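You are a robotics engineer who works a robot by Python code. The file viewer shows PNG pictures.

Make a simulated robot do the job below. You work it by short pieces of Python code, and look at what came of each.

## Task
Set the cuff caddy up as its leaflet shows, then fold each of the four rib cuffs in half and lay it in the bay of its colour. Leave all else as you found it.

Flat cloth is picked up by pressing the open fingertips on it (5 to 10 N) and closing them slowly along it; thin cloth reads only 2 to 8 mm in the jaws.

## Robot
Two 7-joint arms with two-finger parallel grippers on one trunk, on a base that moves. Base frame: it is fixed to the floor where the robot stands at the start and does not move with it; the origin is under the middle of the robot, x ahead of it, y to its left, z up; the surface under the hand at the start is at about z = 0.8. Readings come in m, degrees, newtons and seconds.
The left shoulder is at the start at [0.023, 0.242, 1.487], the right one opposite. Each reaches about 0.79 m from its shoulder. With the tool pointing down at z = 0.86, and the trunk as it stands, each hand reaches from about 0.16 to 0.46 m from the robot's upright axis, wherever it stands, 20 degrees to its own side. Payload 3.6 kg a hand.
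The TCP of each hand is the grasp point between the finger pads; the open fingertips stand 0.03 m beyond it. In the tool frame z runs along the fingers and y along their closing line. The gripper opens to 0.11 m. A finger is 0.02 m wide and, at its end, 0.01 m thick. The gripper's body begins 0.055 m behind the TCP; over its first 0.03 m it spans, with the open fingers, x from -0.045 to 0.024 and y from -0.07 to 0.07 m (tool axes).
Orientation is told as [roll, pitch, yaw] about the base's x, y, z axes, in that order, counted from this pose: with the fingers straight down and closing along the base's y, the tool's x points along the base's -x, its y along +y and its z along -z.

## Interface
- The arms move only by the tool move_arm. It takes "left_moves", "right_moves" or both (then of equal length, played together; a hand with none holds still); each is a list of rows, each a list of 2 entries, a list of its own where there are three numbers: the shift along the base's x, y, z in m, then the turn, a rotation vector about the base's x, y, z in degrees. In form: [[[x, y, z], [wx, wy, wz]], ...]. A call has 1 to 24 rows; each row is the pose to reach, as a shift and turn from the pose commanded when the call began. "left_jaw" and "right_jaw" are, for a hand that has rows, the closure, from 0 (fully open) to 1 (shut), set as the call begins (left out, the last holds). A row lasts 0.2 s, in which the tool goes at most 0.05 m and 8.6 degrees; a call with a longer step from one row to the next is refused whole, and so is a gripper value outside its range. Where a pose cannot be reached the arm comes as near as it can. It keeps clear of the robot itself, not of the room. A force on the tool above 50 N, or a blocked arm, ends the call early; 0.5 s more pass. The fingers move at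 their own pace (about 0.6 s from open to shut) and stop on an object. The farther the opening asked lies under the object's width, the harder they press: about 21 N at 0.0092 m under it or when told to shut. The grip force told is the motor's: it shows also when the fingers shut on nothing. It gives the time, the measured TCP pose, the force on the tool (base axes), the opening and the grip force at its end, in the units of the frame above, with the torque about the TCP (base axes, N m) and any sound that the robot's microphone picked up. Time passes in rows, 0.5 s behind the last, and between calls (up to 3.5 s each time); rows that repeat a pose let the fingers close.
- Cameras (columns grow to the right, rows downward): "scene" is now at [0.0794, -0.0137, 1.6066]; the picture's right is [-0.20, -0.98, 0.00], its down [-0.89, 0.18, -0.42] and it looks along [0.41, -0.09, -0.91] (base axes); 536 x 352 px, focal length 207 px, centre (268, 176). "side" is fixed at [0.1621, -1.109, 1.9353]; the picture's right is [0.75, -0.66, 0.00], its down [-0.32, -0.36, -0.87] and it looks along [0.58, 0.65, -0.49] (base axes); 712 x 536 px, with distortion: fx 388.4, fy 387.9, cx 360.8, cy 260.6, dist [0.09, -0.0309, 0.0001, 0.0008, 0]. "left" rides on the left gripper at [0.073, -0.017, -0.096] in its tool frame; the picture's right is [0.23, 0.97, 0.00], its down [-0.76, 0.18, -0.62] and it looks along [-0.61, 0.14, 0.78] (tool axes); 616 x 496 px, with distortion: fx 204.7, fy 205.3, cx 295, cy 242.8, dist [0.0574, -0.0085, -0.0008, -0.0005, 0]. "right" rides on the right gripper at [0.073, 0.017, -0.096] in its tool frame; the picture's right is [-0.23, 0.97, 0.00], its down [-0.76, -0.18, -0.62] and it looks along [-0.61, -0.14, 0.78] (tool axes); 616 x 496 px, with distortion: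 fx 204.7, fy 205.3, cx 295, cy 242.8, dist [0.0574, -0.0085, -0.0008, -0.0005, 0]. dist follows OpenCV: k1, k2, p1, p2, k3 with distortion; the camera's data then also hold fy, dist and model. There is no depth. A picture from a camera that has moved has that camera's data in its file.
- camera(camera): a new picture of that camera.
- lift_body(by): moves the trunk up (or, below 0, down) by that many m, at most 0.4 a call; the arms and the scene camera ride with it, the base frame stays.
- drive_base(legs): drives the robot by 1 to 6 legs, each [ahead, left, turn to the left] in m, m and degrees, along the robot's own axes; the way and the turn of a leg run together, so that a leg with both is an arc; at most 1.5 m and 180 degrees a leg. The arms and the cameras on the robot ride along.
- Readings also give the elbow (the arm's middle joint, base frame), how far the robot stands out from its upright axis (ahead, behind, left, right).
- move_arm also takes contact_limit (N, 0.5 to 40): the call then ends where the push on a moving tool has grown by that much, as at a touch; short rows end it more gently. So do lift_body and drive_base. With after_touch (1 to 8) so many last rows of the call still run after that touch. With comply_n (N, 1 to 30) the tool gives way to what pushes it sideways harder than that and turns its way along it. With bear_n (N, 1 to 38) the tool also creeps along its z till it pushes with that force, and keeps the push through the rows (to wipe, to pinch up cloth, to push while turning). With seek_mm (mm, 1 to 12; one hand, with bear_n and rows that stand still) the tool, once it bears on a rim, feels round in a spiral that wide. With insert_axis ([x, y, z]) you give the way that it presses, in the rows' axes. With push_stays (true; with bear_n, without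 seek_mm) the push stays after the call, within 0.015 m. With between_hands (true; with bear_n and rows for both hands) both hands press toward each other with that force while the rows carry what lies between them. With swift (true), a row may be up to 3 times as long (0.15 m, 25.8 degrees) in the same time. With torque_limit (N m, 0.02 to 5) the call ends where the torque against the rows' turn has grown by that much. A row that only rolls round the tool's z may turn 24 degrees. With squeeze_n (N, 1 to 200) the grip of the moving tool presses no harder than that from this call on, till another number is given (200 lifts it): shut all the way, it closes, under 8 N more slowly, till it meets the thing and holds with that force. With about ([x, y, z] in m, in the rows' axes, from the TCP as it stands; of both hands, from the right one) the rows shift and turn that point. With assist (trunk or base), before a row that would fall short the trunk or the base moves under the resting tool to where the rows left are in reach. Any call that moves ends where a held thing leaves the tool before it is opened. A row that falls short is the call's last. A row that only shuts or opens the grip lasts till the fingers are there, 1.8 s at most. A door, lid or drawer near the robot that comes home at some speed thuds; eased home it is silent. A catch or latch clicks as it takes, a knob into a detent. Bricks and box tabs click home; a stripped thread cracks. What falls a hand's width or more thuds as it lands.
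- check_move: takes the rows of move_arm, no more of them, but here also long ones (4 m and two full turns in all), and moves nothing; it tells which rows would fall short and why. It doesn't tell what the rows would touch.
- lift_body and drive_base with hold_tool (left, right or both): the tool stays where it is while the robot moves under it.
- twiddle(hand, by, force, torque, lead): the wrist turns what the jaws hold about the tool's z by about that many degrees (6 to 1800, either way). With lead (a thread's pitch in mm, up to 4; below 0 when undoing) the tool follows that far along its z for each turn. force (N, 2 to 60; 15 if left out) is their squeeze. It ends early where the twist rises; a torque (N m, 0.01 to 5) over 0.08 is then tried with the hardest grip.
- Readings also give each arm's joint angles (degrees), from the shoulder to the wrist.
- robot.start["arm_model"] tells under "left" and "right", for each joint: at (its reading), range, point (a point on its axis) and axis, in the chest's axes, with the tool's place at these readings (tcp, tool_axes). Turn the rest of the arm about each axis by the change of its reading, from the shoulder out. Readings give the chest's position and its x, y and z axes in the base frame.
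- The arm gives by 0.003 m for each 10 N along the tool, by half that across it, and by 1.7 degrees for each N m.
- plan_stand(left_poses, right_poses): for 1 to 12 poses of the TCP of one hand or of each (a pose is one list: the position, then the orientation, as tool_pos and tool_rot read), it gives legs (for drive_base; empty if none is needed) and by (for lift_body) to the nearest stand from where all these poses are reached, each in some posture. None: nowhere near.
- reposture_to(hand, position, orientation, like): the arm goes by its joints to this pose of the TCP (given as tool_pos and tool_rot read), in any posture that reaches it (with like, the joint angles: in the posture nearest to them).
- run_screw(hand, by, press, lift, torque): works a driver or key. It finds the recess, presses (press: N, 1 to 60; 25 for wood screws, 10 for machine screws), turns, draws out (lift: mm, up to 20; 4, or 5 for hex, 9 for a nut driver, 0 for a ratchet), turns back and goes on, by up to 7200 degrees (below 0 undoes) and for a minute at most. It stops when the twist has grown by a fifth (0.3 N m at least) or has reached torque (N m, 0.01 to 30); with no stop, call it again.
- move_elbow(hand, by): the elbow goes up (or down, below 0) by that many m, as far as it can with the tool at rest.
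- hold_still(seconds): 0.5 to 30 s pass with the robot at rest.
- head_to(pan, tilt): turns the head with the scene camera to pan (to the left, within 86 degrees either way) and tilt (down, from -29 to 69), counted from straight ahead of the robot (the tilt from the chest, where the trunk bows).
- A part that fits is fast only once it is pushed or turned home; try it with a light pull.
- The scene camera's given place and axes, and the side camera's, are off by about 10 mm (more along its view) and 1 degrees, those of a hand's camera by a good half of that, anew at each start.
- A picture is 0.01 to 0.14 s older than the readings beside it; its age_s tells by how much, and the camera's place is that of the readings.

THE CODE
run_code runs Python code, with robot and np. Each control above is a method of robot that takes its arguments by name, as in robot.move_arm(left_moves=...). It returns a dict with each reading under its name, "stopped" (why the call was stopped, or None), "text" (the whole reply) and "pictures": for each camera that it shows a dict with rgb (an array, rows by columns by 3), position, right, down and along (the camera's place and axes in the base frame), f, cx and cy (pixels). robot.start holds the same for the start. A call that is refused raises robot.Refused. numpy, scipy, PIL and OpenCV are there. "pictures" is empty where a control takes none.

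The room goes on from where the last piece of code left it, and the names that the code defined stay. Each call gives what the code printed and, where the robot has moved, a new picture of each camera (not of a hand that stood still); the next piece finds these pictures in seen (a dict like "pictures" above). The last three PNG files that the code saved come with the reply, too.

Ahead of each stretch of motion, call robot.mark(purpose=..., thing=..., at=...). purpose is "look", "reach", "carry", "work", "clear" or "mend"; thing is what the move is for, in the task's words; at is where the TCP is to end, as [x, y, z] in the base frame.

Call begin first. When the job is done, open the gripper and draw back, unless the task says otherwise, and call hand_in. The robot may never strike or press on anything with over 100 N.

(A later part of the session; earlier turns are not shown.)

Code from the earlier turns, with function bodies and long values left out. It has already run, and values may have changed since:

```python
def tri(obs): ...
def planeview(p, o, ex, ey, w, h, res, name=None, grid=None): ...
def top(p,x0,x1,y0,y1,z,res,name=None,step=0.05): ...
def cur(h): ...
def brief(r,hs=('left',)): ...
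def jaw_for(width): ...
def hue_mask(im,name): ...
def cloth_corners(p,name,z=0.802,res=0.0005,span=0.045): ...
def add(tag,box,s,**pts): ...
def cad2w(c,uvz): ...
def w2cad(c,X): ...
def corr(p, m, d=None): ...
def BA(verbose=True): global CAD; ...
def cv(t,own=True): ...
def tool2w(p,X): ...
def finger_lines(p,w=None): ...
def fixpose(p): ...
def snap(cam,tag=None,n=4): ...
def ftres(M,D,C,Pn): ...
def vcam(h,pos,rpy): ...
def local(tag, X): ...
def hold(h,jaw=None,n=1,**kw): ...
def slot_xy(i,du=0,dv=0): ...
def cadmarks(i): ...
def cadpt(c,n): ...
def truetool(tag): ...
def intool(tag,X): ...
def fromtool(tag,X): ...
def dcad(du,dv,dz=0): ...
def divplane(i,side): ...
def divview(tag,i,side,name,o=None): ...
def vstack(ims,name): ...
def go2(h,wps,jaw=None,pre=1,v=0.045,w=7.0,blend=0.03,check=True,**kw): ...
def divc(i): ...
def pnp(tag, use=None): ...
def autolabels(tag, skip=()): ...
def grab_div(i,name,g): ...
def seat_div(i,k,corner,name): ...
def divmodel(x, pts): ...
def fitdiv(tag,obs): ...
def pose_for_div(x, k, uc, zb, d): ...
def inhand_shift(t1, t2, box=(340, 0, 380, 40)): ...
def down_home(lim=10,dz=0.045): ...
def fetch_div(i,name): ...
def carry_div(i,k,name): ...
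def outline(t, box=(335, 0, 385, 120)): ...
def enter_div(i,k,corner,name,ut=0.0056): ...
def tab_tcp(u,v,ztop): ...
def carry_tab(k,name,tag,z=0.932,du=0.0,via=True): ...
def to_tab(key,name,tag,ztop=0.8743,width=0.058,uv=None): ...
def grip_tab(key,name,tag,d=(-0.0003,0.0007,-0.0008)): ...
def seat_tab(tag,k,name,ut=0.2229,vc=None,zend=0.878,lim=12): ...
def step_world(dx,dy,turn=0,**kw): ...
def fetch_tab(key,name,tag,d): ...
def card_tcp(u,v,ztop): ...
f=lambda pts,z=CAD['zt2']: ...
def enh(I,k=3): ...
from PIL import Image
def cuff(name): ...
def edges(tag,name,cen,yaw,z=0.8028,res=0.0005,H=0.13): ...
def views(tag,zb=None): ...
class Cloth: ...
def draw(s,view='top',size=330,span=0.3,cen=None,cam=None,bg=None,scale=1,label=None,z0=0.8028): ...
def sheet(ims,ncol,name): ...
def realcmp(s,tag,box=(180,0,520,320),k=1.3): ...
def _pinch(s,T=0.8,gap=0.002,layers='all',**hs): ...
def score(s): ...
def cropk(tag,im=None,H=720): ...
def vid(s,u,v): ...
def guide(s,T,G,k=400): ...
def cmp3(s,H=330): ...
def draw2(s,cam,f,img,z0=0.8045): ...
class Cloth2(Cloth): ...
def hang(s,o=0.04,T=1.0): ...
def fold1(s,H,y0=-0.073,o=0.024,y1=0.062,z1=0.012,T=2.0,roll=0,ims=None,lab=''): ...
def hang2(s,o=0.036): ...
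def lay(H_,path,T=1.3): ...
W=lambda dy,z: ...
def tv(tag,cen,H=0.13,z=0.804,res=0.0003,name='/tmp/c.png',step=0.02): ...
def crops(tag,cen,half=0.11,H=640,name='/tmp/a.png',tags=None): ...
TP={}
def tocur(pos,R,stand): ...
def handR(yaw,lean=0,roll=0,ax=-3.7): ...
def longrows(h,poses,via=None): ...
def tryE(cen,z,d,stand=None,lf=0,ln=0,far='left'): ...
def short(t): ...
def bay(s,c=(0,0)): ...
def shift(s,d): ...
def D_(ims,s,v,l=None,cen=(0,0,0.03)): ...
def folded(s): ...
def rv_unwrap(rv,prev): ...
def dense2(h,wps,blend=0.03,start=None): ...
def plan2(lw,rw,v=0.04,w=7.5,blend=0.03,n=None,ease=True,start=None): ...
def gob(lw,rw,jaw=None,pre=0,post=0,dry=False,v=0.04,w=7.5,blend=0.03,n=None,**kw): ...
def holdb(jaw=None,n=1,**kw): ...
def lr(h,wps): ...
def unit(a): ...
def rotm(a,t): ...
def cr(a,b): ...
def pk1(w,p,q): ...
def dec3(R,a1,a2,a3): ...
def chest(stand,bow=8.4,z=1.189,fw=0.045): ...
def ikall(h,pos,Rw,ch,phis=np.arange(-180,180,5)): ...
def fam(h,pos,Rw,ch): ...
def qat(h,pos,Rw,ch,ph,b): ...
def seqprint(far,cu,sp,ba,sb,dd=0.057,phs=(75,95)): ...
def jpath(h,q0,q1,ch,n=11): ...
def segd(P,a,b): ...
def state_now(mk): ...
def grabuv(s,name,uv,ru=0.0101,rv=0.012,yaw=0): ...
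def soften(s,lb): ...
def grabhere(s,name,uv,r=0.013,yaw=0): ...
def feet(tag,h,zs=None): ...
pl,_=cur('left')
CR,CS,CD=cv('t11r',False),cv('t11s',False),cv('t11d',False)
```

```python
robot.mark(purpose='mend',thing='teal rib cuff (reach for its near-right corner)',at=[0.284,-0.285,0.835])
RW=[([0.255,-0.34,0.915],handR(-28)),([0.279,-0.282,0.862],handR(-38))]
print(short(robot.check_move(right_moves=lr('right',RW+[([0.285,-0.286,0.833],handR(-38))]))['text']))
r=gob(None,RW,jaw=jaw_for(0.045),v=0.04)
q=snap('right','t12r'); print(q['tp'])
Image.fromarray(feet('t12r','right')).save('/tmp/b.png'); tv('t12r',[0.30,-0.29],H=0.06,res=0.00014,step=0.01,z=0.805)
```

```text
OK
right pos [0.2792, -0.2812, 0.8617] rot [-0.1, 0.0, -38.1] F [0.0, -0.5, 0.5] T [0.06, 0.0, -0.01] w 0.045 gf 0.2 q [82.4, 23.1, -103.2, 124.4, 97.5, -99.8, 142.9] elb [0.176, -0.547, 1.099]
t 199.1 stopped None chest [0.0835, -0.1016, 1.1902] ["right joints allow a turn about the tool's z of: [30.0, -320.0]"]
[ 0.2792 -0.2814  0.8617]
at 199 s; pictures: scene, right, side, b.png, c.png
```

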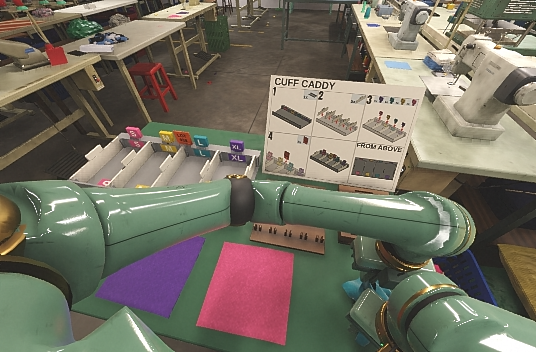

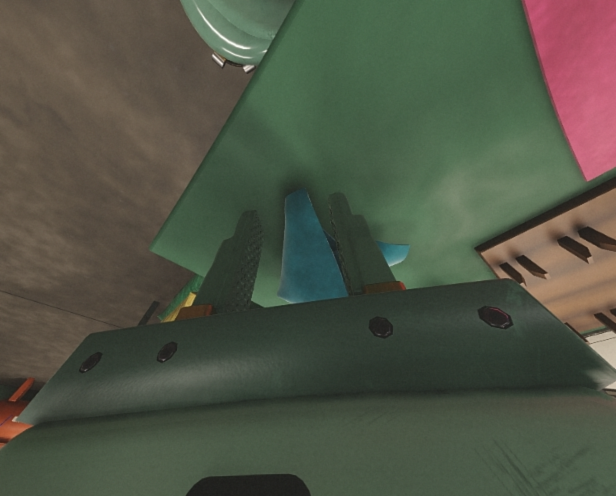

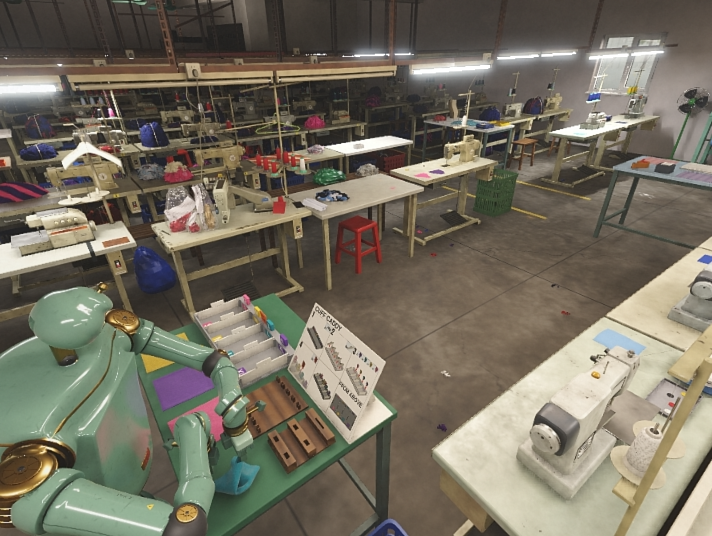

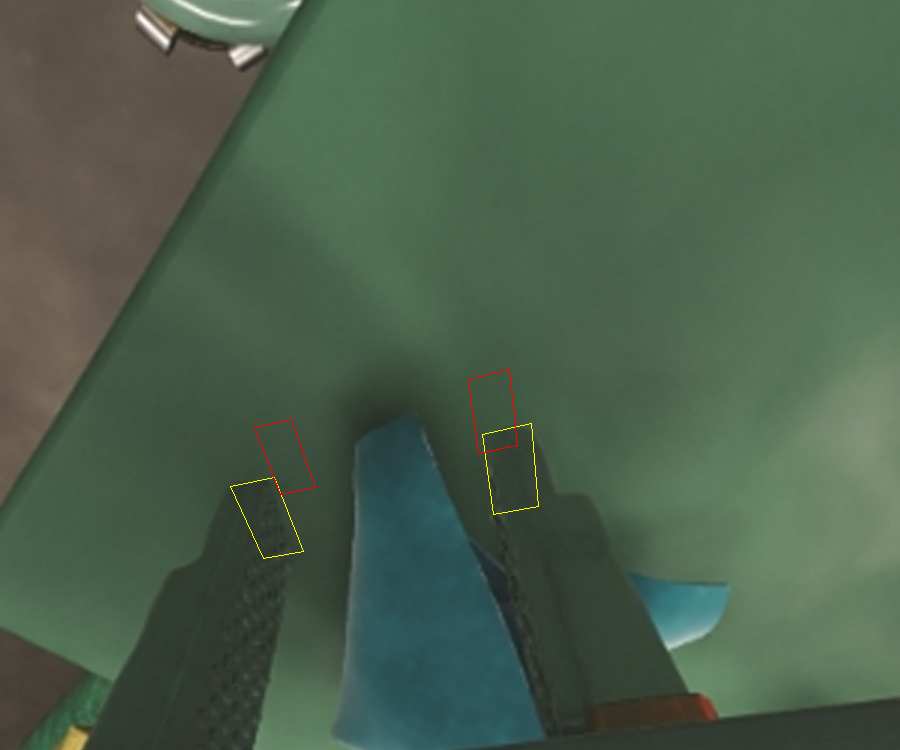

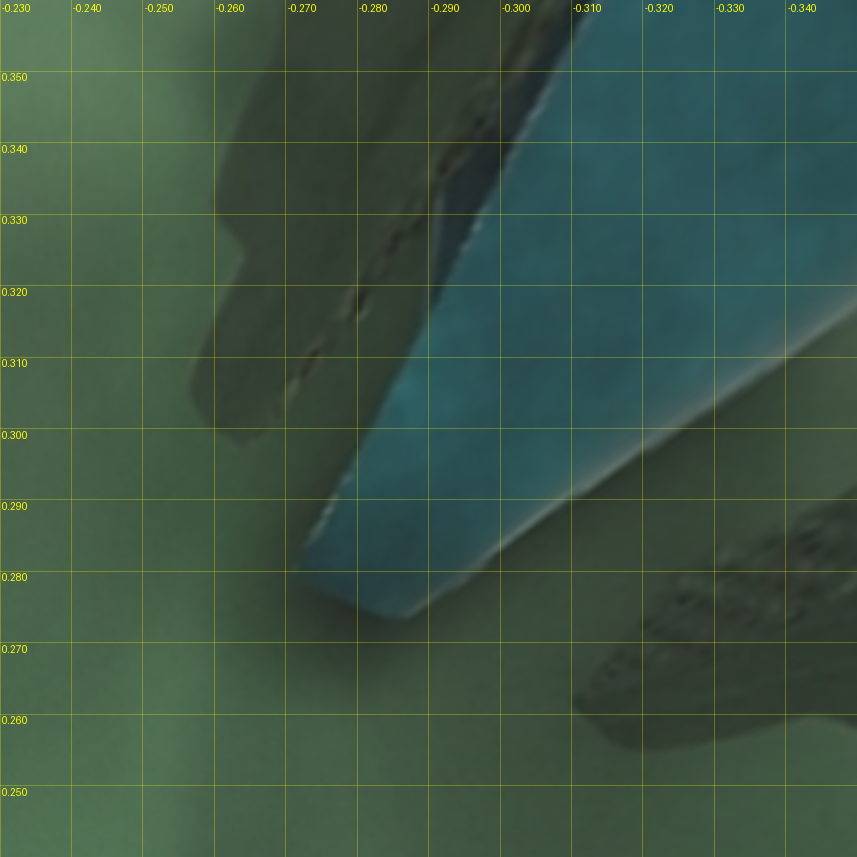

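```python
r=gob(None,[([0.2845,-0.286,0.848],handR(-38)),([0.2845,-0.2865,0.838],handR(-38))],v=0.015)
r=hold('right',n=4,bear_n=6)
r=hold('right',jaw=1.0,n=3,bear_n=6,squeeze_n=14)
q=snap('right','t13r'); Image.fromarray(feet('t13r','right')).save('/tmp/b.png')
```

```text
right pos [0.2845, -0.2863, 0.8385] rot [0.3, -0.2, -37.9] F [0.2, 0.1, 0.4] T [-0.01, 0.03, 0.0] w 0.045 gf 0.1 q [78.1, 24.1, -102.7, 121.4, 93.2, -99.0, 139.3] elb [0.1661, -0.5459, 1.0791]
t 200.2 stopped None chest [0.0836, -0.1016, 1.1901] ["right joints allow a turn about the tool's z of: [30.0, -310.0]"]
right pos [0.2844, -0.2864, 0.8312] rot [0.3, -0.3, -37.9] F [0.2, 0.0, 0.5] T [0.0, 0.02, 0.01] w 0.045 gf 0.1 q [77.2, 24.0, -103.1, 120.7, 91.8, -98.5, 138.8] elb [0.1639, -0.545, 1.0741]
t 201.5 stopped None chest [0.0836, -0.1015, 1.1901] ['left_mean force: [-0.04, -0.08, -0.15]', 'right_mean force: [0.44, -0.06, 0.52]', "right joints allow a turn about the tool's z of: [30.0, -310.0]"]
right pos [0.2848, -0.2869, 0.8278] rot [0.2, 0.1, -37.8] F [-1.0, 0.0, 8.2] T [-0.09, 0.12, 0.01] w 0.0034 gf 13.4 q [76.8, 24.0, -103.1, 120.0, 91.7, -98.1, 137.8] elb [0.1638, -0.5451, 1.072]
t 203.7 stopped None chest [0.0833, -0.1013, 1.1902] ['left_mean force: [-0.08, 0.01, -0.2]', 'right_mean force: [-0.7, 0.34, 6.08]', "right joints allow a turn about the tool's z of: [30.0, -310.0]"]
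at 204 s; pictures: scene, right, side, b.png
```

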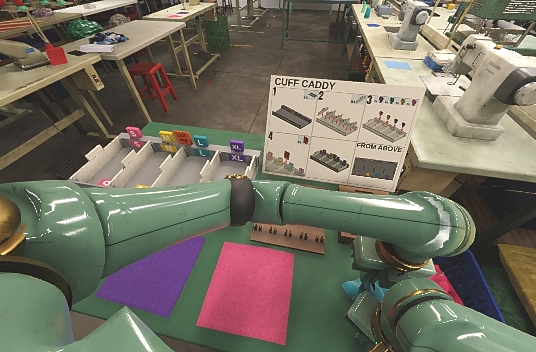

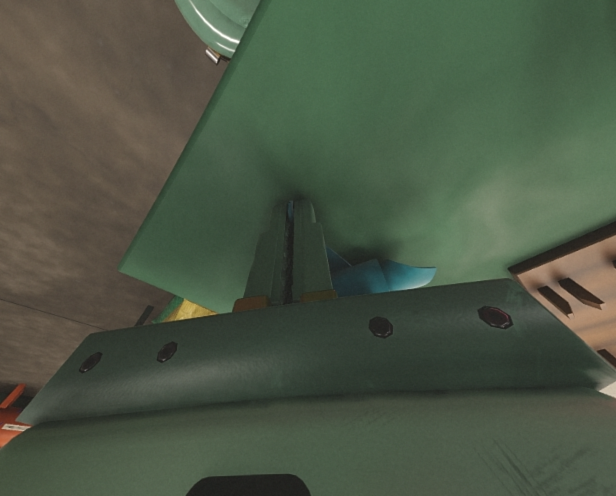

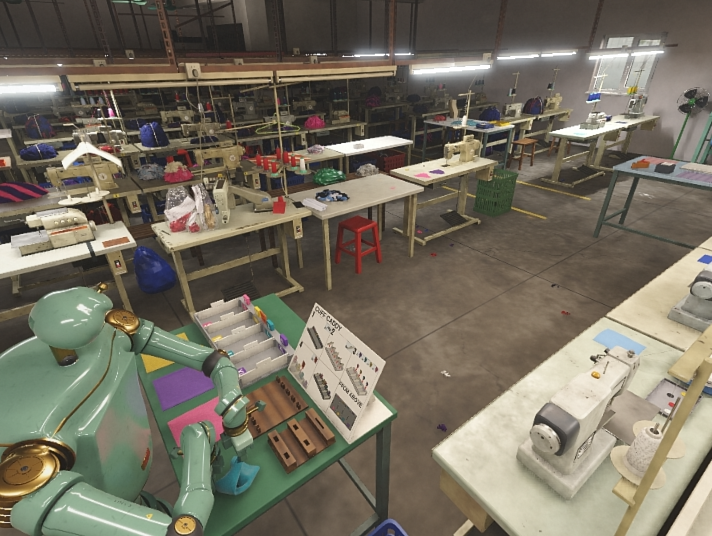

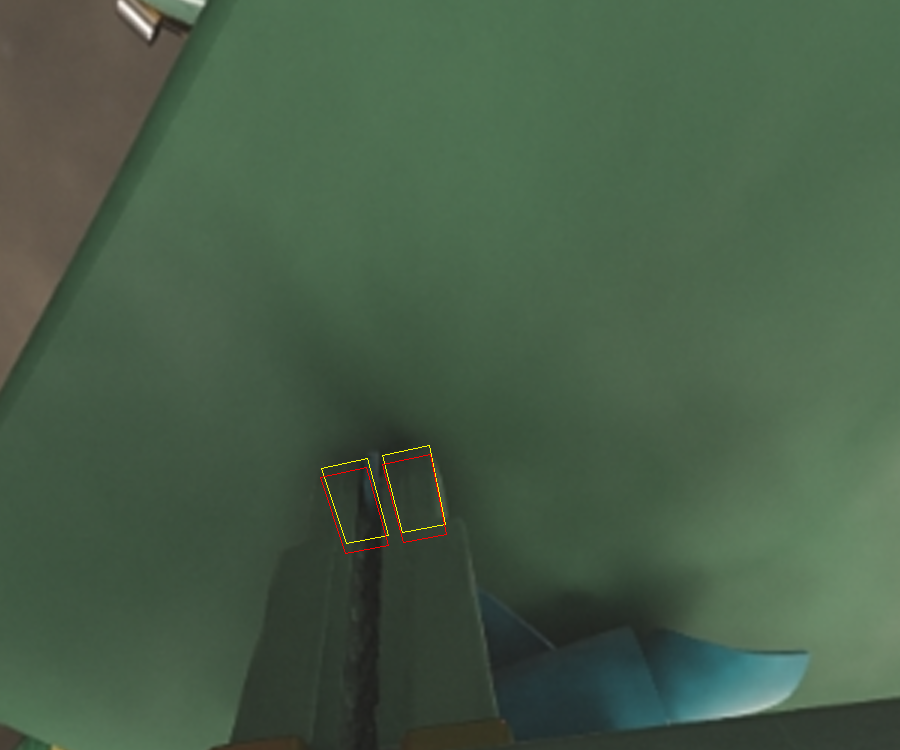

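```python
pl,_=cur('left'); pr,_=cur('right'); DZ={'left':0.0045,'right':-0.004}
robot.mark(purpose='mend',thing='teal rib cuff (hang it open between the hands)',at=[0.335,-0.36,1.025])
r=gob([(pl+[0.003,-0.003,0.02],None),([0.398,-0.335,0.96],handR(-183.7)),([0.399,-0.372,1.03],handR(-183.7))],[(pr+[-0.003,0,0.045],handR(-33)),([0.274,-0.325,0.95],handR(-10)),([0.271,-0.364,1.022],handR(-3.7))],v=0.022)
snap('left','t14',n=2); snap('right','t14r',n=2); snap('scene','t14s',n=2); snap('side','t14d',n=3)
crops('t14',[0.335,-0.37,0.91],half=0.13,tags=('t14s','t14d'),name='/tmp/b.png',H=700)
```

```text
left pos [0.3994, -0.373, 1.0303] rot [0.1, 0.2, 175.9] F [-0.3, -0.3, 0.2] T [0.04, 0.0, 0.02] w 0.0034 gf 12.4 q [86.9, -4.9, -68.6, 78.1, 127.0, -139.9, -22.0] elb [0.4579, -0.102, 1.135]
right pos [0.2709, -0.3636, 1.0205] rot [0.3, -0.3, -3.9] F [0.9, 0.1, 0.4] T [-0.02, 0.09, -0.03] w 0.0034 gf 13.3 q [102.7, 40.5, -89.1, 132.7, 130.1, -109.6, 101.2] elb [0.1079, -0.6051, 1.206]
t 206.4 stopped None chest [0.0841, -0.1017, 1.1888] ["left joints allow a turn about the tool's z of: [160.0, -240.0]", "right joints allow a turn about the tool's z of: [120.0, -310.0]"]
t14s (349, 227, 564, 441) 3.264
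t14d (172, 419, 295, 542) 5.701
at 208 s; pictures: scene, right, left, side, b.png
```

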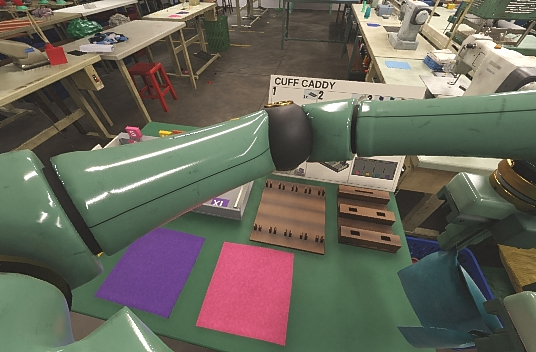

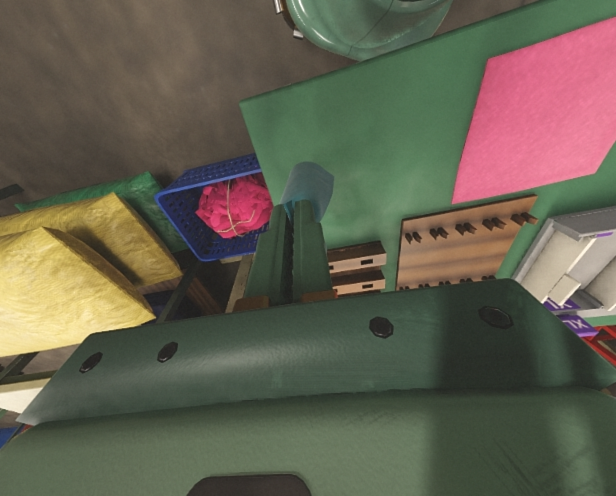

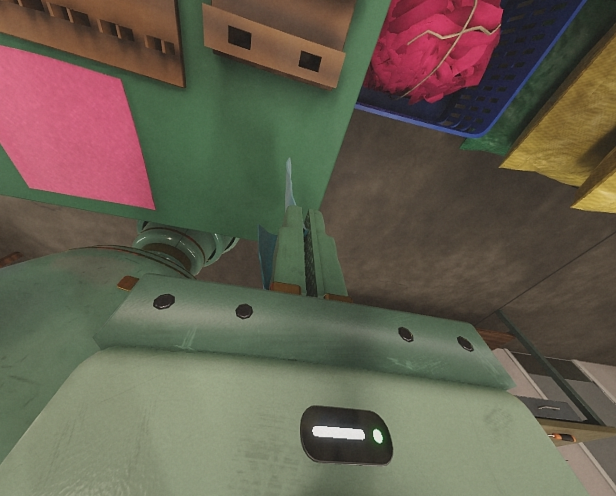

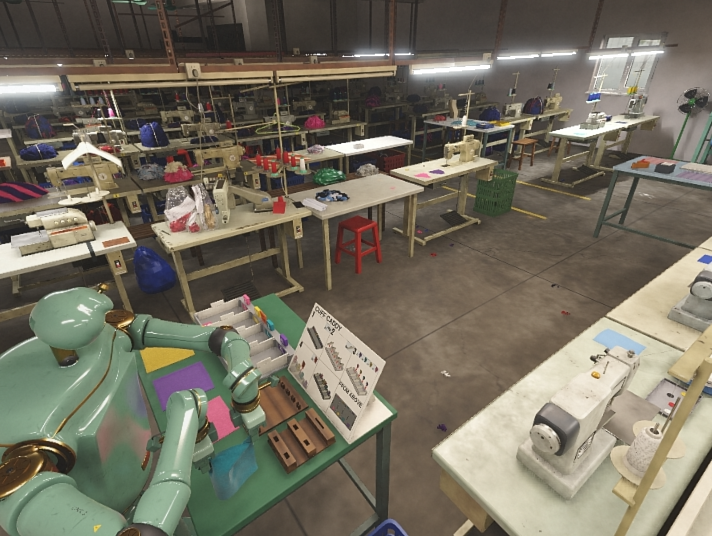

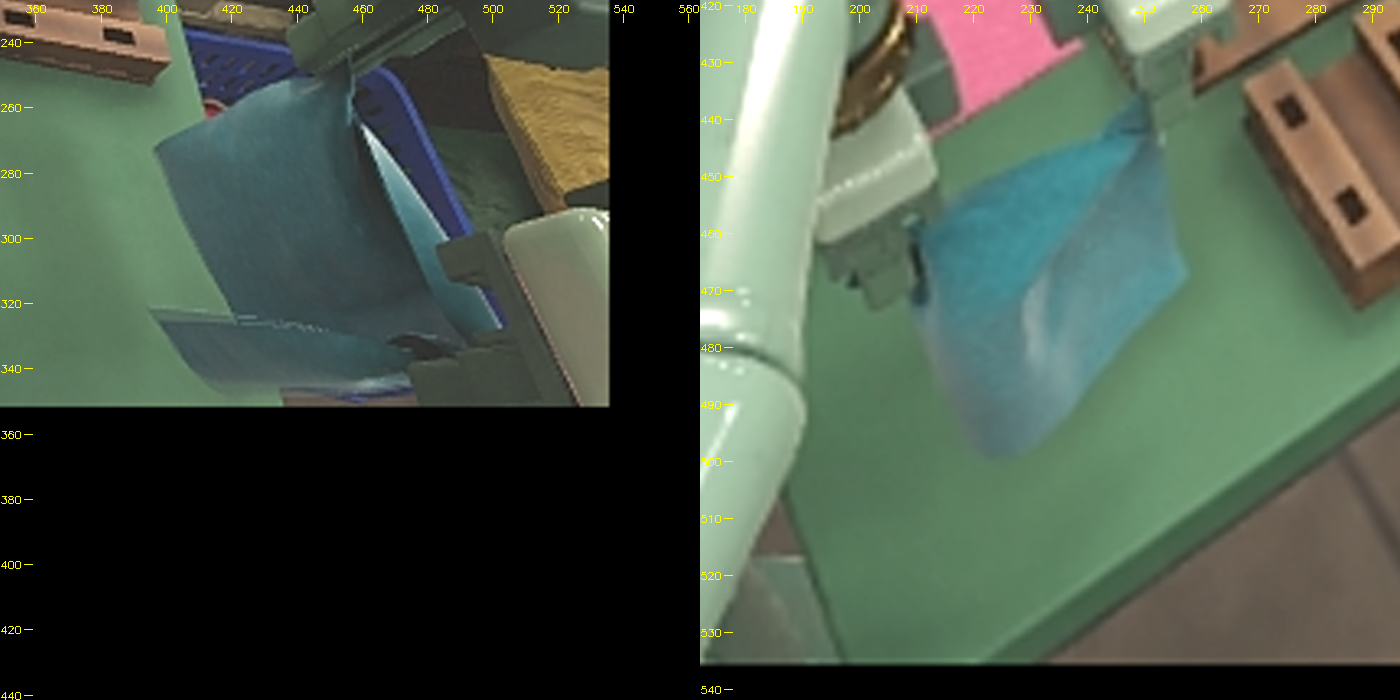

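```python
robot.mark(purpose='mend',thing='teal rib cuff (spread it and carry it to the start of the lay-down)',at=[0.34,-0.21,1.02])
r=gob([([0.418,-0.215,1.028],handR(-183.7))],[([0.268,-0.205,1.02],handR(25))],v=0.02)
def look2(tag,cen,half=0.13,cams=('s','d'),H=700,name='/tmp/b.png',n=2):
    snap('left',tag,n=n); snap('right',tag+'r',n=n); snap('scene',tag+'s',n=n); snap('side',tag+'d',n=n+1)
    crops(tag,cen,half=half,tags=[tag+c for c in cams],name=name,H=H)
robot.camera(camera='side'); look2('t15',[0.34,-0.21,0.91])
```

```text
Traceback (most recent call last):
  File "code125", line 2, in <module>
    r=gob([([0.418,-0.215,1.028],handR(-183.7))],[([0.268,-0.205,1.02],handR(25))],v=0.02)
  File "code108", line 34, in gob
    if 'every row is in reach' not in t: raise Exception(t)
                                         ^^^^^^^^^^^^^^^^^^
Exception: right hand would fall short: row 9, 10 (row 9: the arm would meet the robot's body; short by 0.003 m and 1.0 degrees; the last pose is in reach with the trunk moved by 0.1 m; with assist the robot looks for a place from which the rows are in reach)
at 208 s; pictures: scene, side
```

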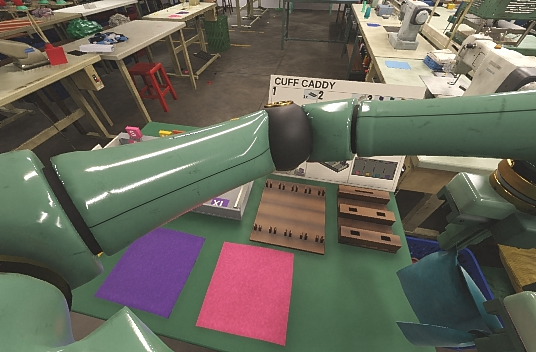

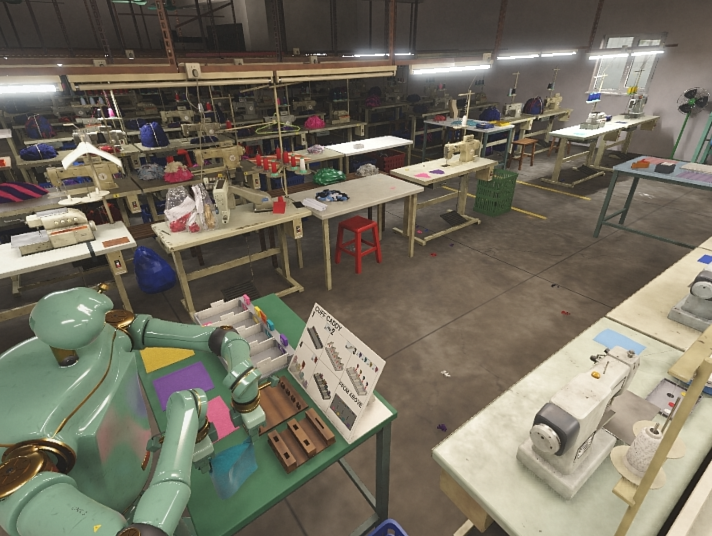

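```python
def look2(tag,cen,half=0.13,cams=('s','d'),H=700,name='/tmp/b.png',n=2):
    snap('left',tag,n=n); snap('right',tag+'r',n=n); snap('scene',tag+'s',n=n); snap('side',tag+'d',n=n+1)
    crops(tag,cen,half=half,tags=[tag+c for c in cams],name=name,H=H)
for xr,yr,yaw in ((0.271,-0.212,35),(0.274,-0.215,30),(0.276,-0.222,30),(0.278,-0.23,30)):
    LW=[([xr+0.149,yr-0.01,1.028],handR(-183.7))]; RW=[([xr,yr,1.02],handR(yaw))]
    t=short(robot.check_move(**plan2(LW,RW,v=0.02))['text']); print(xr,yr,yaw,t)
    if t=='OK': break
assert t=='OK'
r=gob(LW,RW,v=0.02)
robot.camera(camera='side'); look2('t15',[0.34,-0.21,0.91])
```

```text
0.271 -0.212 35 OK
left pos [0.4175, -0.2186, 1.0273] rot [0.0, -0.2, 176.4] F [-2.8, -0.2, 0.1] T [0.07, 0.02, 0.02] w 0.0034 gf 12.5 q [85.5, 23.5, -70.2, 114.8, 137.8, -138.0, -12.3] elb [0.5241, 0.0369, 1.1311]
right pos [0.2722, -0.2116, 1.0196] rot [-0.1, 0.0, 35.2] F [2.6, -0.4, -0.3] T [0.02, 0.02, -0.05] w 0.0031 gf 12.9 q [100.7, 9.8, -87.0, 128.6, 130.1, -111.3, 89.6] elb [0.236, -0.498, 1.2019]
t 210.5 stopped None chest [0.0837, -0.1016, 1.1897] ["left joints allow a turn about the tool's z of: [180.0, -260.0]", "right joints allow a turn about the tool's z of: [10.0, -260.0]"]
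t15s (243, 216, 435, 408) 3.655
t15d (155, 383, 267, 495) 6.237
at 212 s; pictures: scene, right, left, side, b.png
```

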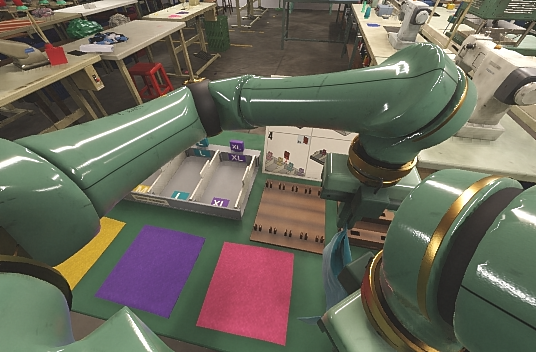

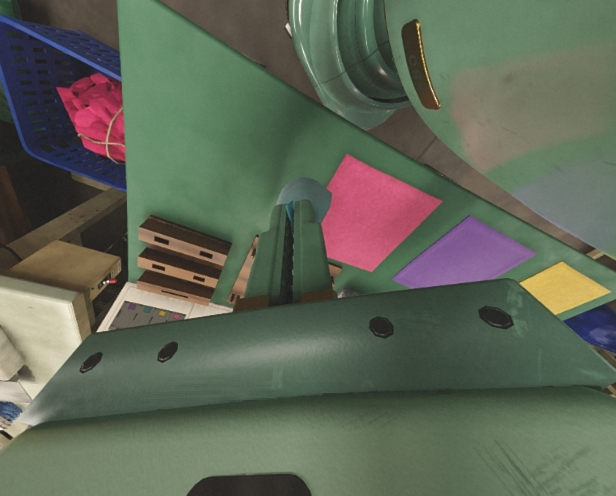

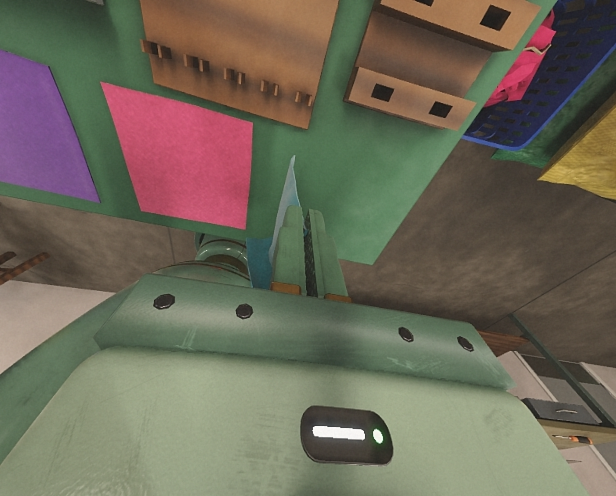

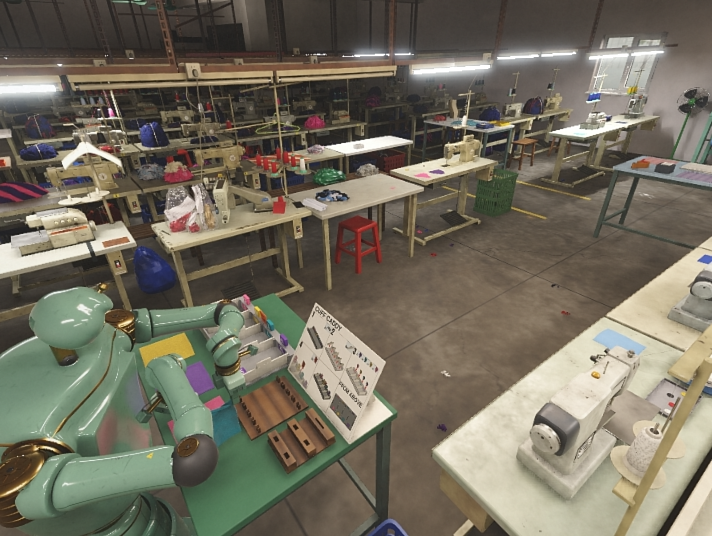

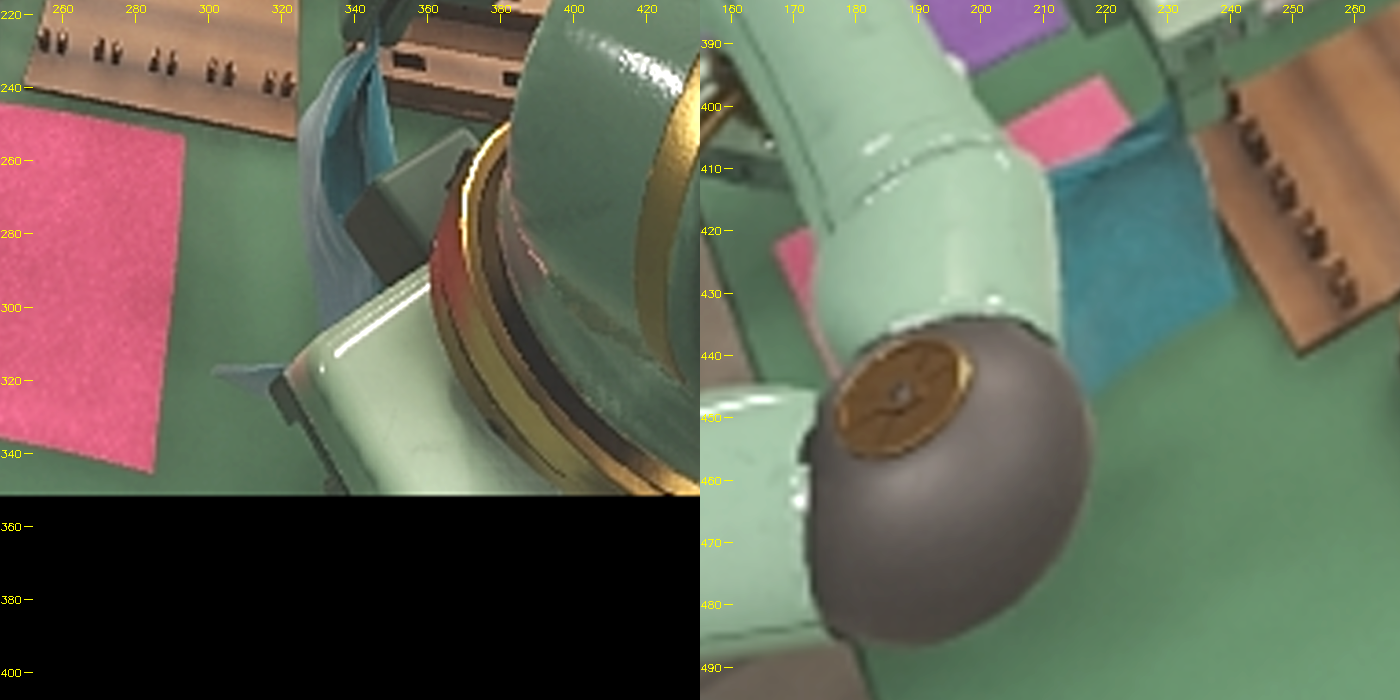

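```python
robot.mark(purpose='mend',thing='teal rib cuff (lay it flat again)',at=[0.338,-0.378,0.84])
pth=[(-0.214,1.0),(-0.245,0.965),(-0.33,0.882),(-0.372,0.848),(-0.378,0.8375)]
LW=[([0.4165+0.05*(y+0.21),y-0.008,z+DZ['left']],handR(-183.7)) for y,z in pth]
RW=[([0.2735+0.05*(y+0.21),y,z+DZ['right']],handR(yw_)) for (y,z),yw_ in zip(pth,(35,32,20,12,10))]
r=gob(LW,RW,v=0.018,blend=0.02)
look2('t16',[0.34,-0.3,0.81])
```

```text
left pos [0.4071, -0.3835, 0.8418] rot [0.0, 0.2, 176.3] F [-1.0, -0.2, 0.0] T [0.04, 0.04, 0.02] w 0.0034 gf 12.9 q [60.7, -9.7, -63.8, 64.9, 84.0, -121.9, -49.7] elb [0.3967, -0.0951, 1.0122]
right pos [0.2647, -0.3776, 0.8338] rot [0.3, 0.3, 10.4] F [1.1, 0.0, 0.2] T [0.0, 0.02, 0.02] w 0.0031 gf 13.0 q [70.6, 41.9, -92.9, 123.8, 92.5, -101.4, 74.8] elb [0.076, -0.593, 1.0679]
t 216.2 stopped None chest [0.0838, -0.1016, 1.1891] ["left joints allow a turn about the tool's z of: [120.0, -230.0]", "right joints allow a turn about the tool's z of: [90.0, -240.0]"]
t16s (294, 241, 462, 410) 4.152
t16d (173, 427, 286, 540) 6.195
at 216 s; pictures: scene, right, left, side, b.png
```

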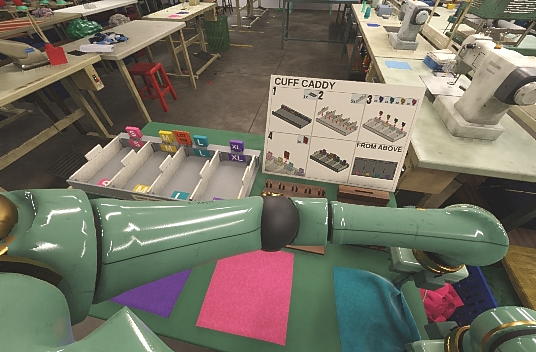

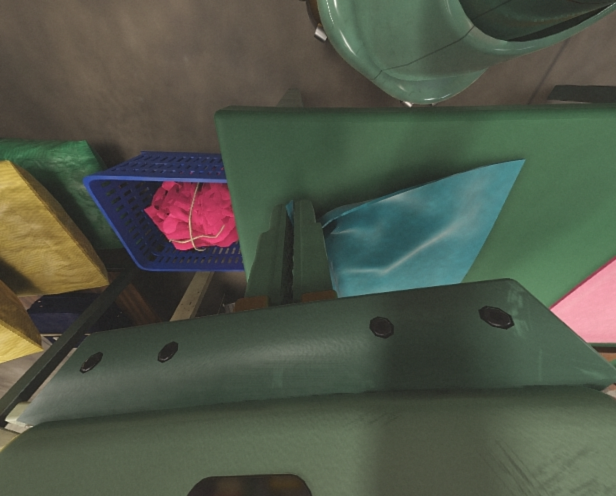

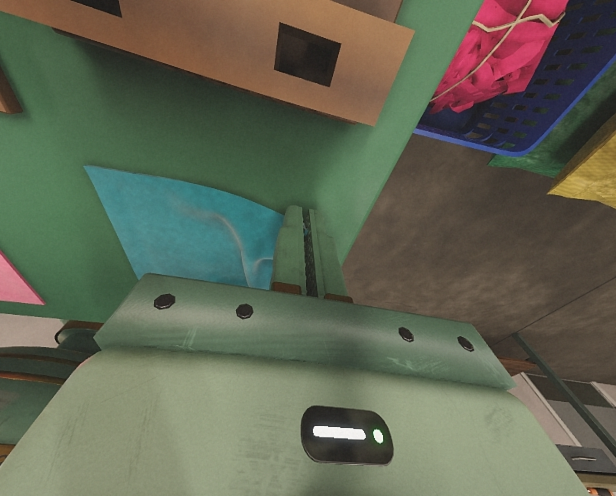

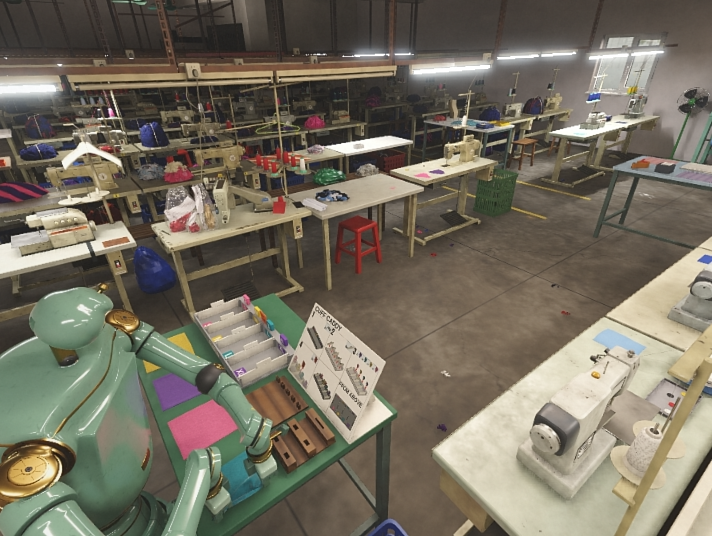

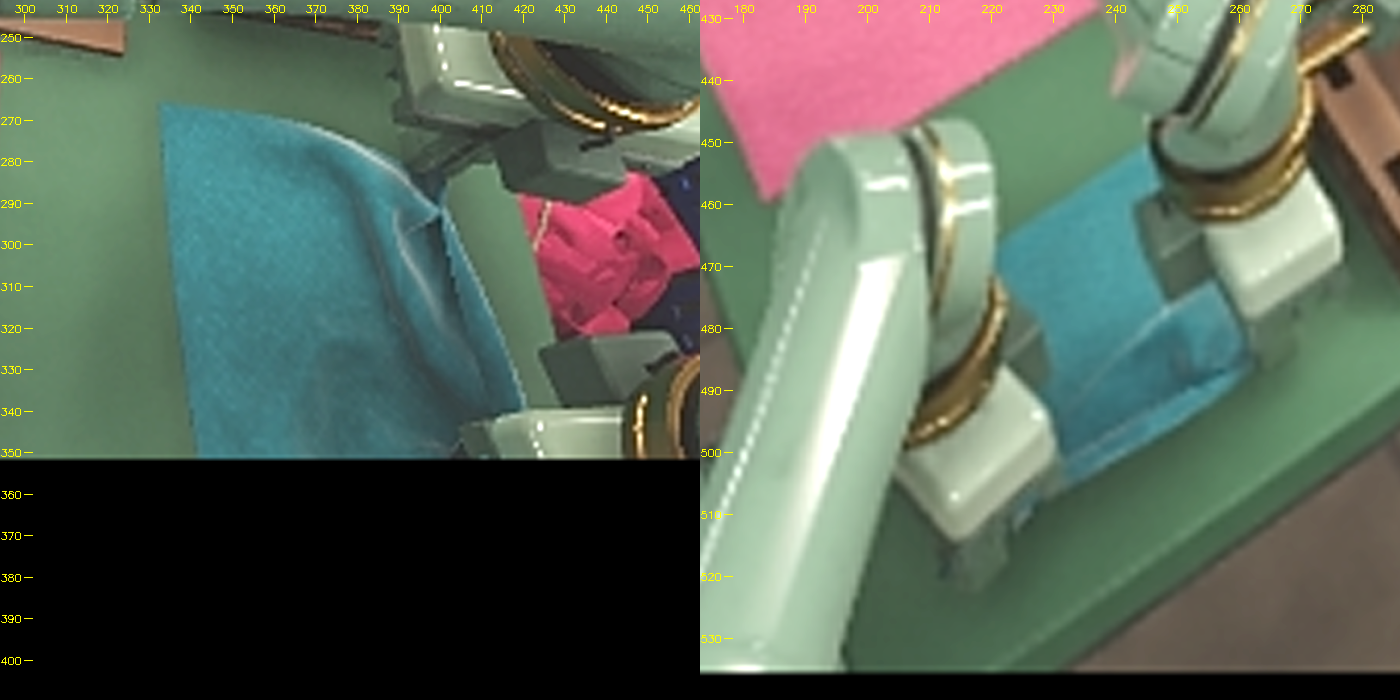

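```python
pl,_=cur('left'); pr,_=cur('right')
robot.mark(purpose='reach',thing='teal rib cuff (both ends of its fold line)',at=[0.335,-0.31,0.835])
r=gob([(pl+[0.002,-0.004,0.035],None),([0.40,-0.36,0.892],None),([0.398,-0.315,0.888],handR(-183.7))],[(pr+[-0.002,-0.004,0.035],None),([0.27,-0.355,0.884],None),([0.274,-0.307,0.88],handR(-3.7))],jaw=jaw_for(0.04),pre=1,v=0.022,blend=0.02)
look2('t17',[0.34,-0.3,0.81])
def tv2(tag,cen,H=0.13,res=0.0004,name='/tmp/c.png',step=0.02,z=0.8025):
    A=np.array(top(cv(tag,False),cen[0]-H,cen[0]+H,cen[1]-H,cen[1]+H,z+DZ['left'],res,None,step=step)); B=np.array(top(cv(tag+'r',False),cen[0]-H,cen[0]+H,cen[1]-H,cen[1]+H,z,res,None,step=step))
    Image.fromarray(np.hstack([A,B])).save(name)
tv2('t17',[0.335,-0.31])
```

```text
left pos [0.3957, -0.3123, 0.8879] rot [0.1, 0.4, 176.3] F [0.4, -0.2, 0.1] T [0.02, 0.05, 0.01] w 0.0403 gf 0.1 q [60.8, 3.9, -65.8, 92.6, 103.8, -138.7, -26.7] elb [0.4401, -0.0349, 1.0049]
right pos [0.2743, -0.3064, 0.8803] rot [-0.2, -0.2, -4.0] F [0.3, -0.6, 0.5] T [0.07, 0.03, 0.0] w 0.0403 gf 0.1 q [78.8, 29.3, -95.6, 127.8, 101.4, -107.8, 107.8] elb [0.1469, -0.5651, 1.0881]
t 218.7 stopped None chest [0.0838, -0.1017, 1.1893] ["left joints allow a turn about the tool's z of: [150.0, -210.0]", "right joints allow a turn about the tool's z of: [60.0, -300.0]"]
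t17s (294, 241, 462, 410) 4.153
t17d (173, 427, 286, 540) 6.195
at 219 s; pictures: scene, right, left, side, b.png, c.png
```

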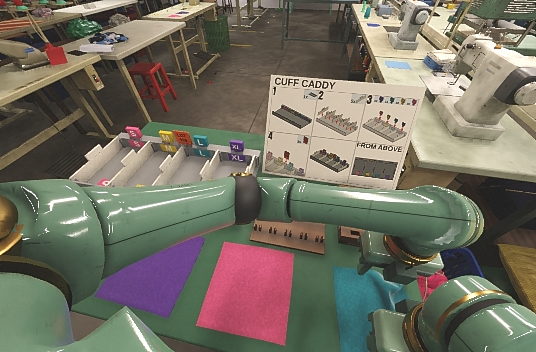

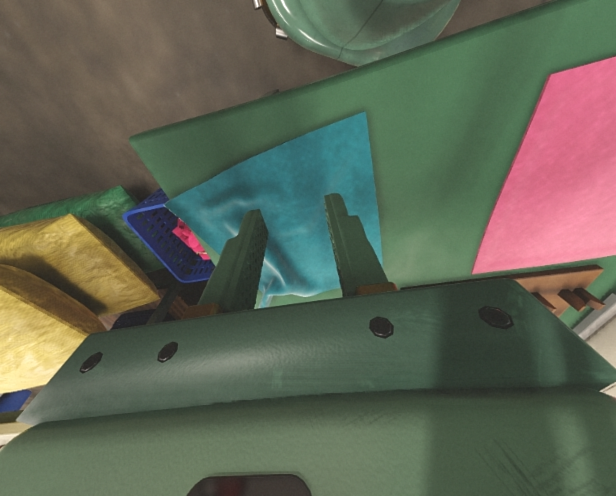

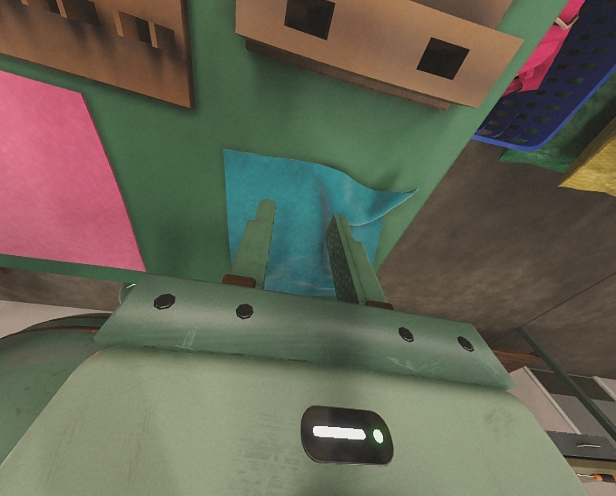

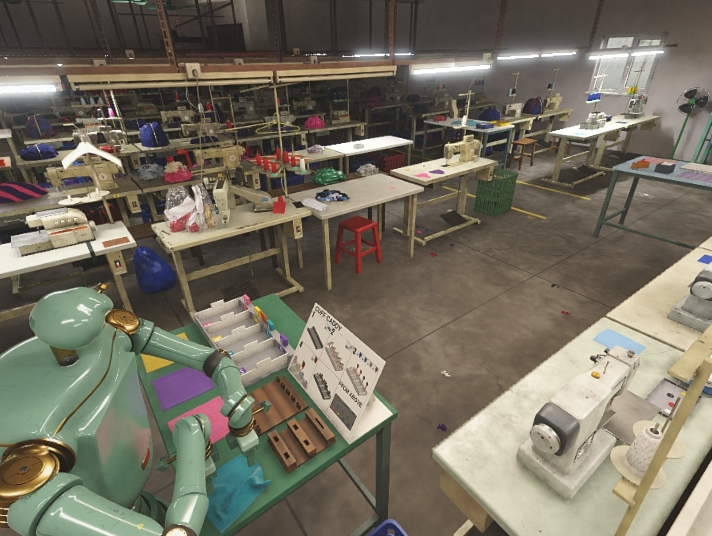

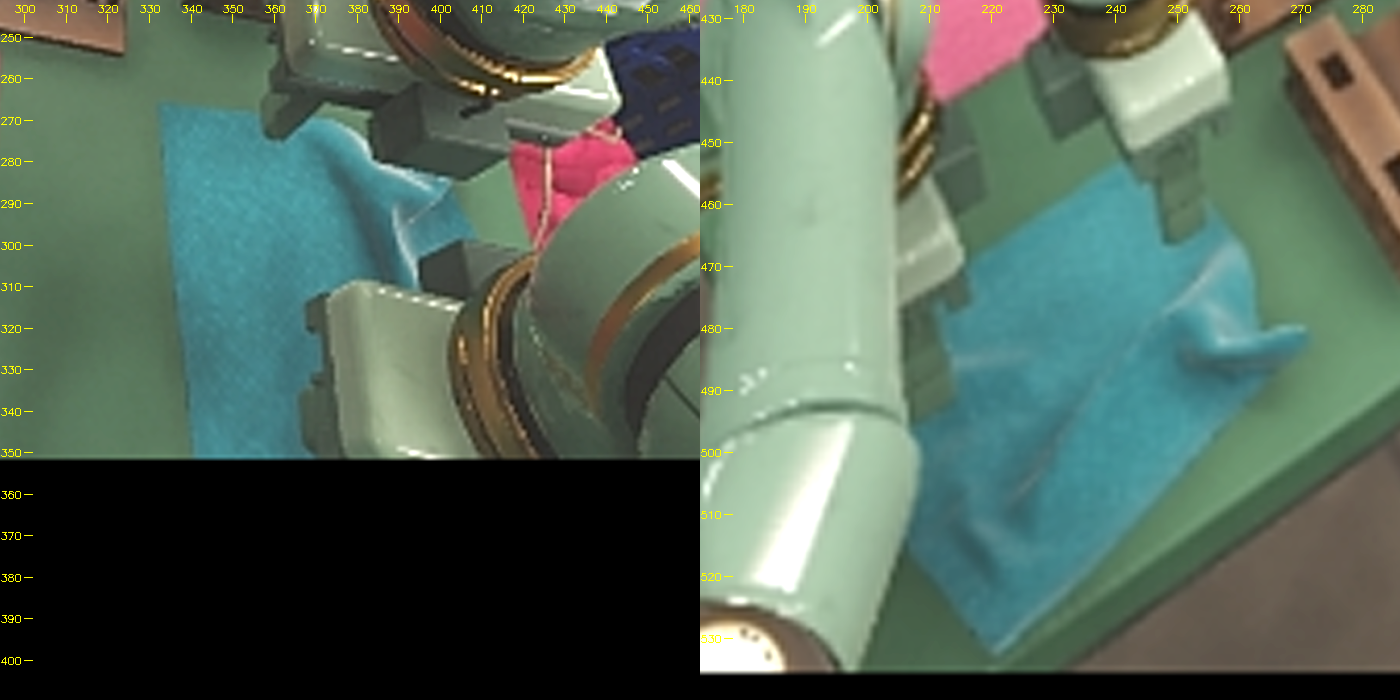

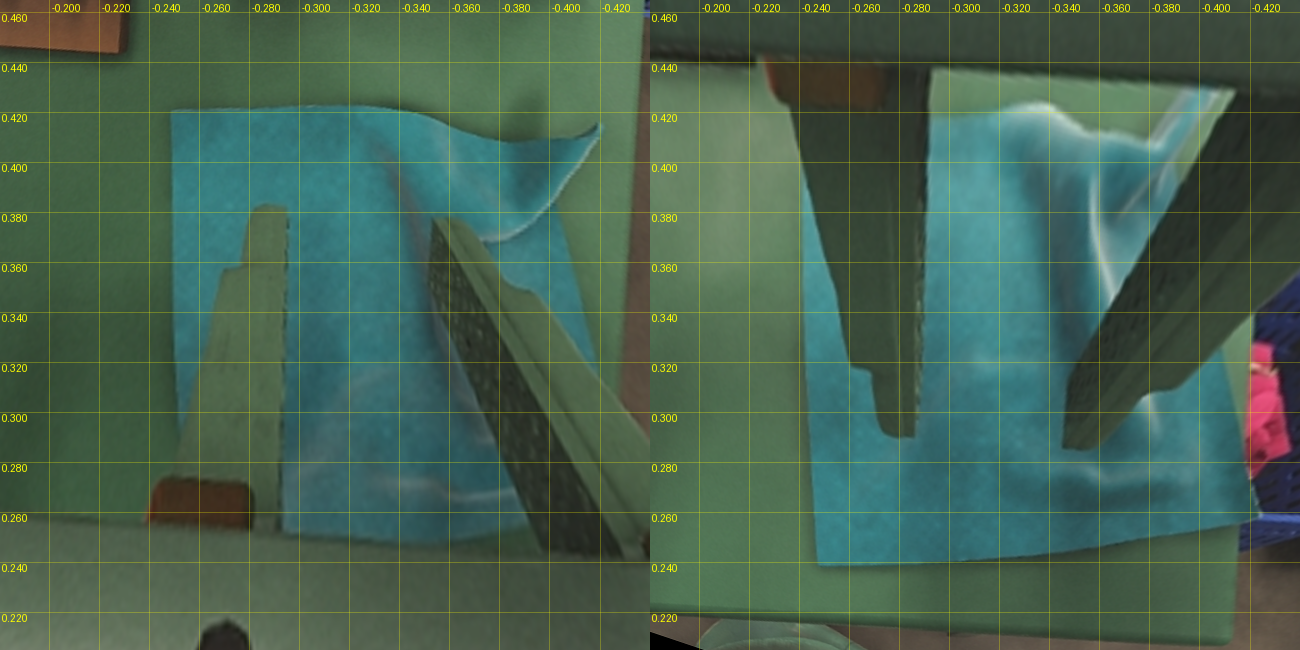

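```python
def side_edge(tag,name,z,xs,ylo,yhi,which='left',res=0.00025):
    p=cv(tag,False); x1=max(xs)+0.005; im=planeview(p,[x1,yhi,z],[0,-1,0],[-1,0,0],yhi-ylo,x1-min(xs)+0.005,res); m=hue_mask(im,name); out=[]
    for x in xs:
        k=int((x1-x)/res); row=np.nonzero(m[k-3:k+4].mean(0)>0.5)[0]
        out.append(np.nan if len(row)==0 else (yhi-row[0]*res if which=='left' else yhi-(row[-1]+1)*res))
    return np.array(out)
print(side_edge('t17','teal',0.8062,[0.32,0.35,0.39,0.41],-0.3,-0.22),side_edge('t17r','teal',0.799,[0.245,0.275,0.31,0.35],-0.3,-0.22))
TL=np.array([0.390,-0.3375]); TR=np.array([0.274,-0.3345])
r=gob([([TL[0],TL[1]+0.002,0.865],handR(-178)),([TL[0],TL[1],0.8385],handR(-178))],[([TR[0],TR[1]+0.002,0.858],handR(2)),([TR[0],TR[1],0.8315],handR(2))],v=0.02,blend=0.015)
r=holdb(n=5,bear_n=7)
look2('t18',[0.34,-0.3,0.81]); tv2('t18',[0.335,-0.32])
```

```text
[-0.25   -0.2492 -0.2487 -0.2485] [-0.2457 -0.2437 -0.2422 -0.2407]
left pos [0.3895, -0.3352, 0.8379] rot [-0.4, 0.0, -177.7] F [0.1, -0.1, 0.1] T [0.01, 0.01, 0.0] w 0.0403 gf 0.0 q [55.6, -1.3, -65.4, 82.1, 89.7, -129.8, -32.6] elb [0.4102, -0.051, 0.9851]
right pos [0.2742, -0.3342, 0.8313] rot [-0.1, 0.0, 1.9] F [0.7, 0.0, 0.1] T [-0.01, 0.08, -0.01] w 0.0403 gf 0.1 q [71.2, 33.9, -95.4, 122.9, 92.0, -103.4, 91.5] elb [0.1131, -0.572, 1.059]
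t 220.0 stopped None chest [0.0837, -0.1016, 1.1894] ["left joints allow a turn about the tool's z of: [140.0, -210.0]", "right joints allow a turn about the tool's z of: [80.0, -260.0]"]
left pos [0.3895, -0.3346, 0.8362] rot [0.1, 0.1, -177.6] F [-0.1, -0.5, 5.3] T [-0.09, -0.03, 0.01] w 0.0403 gf 0.1 q [55.3, -1.1, -65.3, 82.2, 88.8, -129.0, -33.2] elb [0.4099, -0.049, 0.983]
right pos [0.274, -0.3341, 0.8294] rot [0.0, -0.3, 1.9] F [1.4, 1.0, 7.6] T [0.01, 0.01, -0.03] w 0.0403 gf 0.0 q [70.8, 34.0, -95.4, 122.8, 91.3, -103.0, 91.2] elb [0.1119, -0.5722, 1.057]
t 221.2 stopped None chest [0.0832, -0.1008, 1.1894] ['left_mean force: [-0.13, 0.96, 5.67]', 'right_mean force: [1.03, 0.0, 5.56]', "left joints allow a turn about the tool's z of: [130.0, -210.0]", "right joints allow a turn about the tool's z of: [80.0, -260.0]"]
t18s (294, 241, 462, 409) 4.158
t18d (173, 427, 286, 540) 6.195
at 221 s; pictures: scene, right, left, side, b.png, c.png
```

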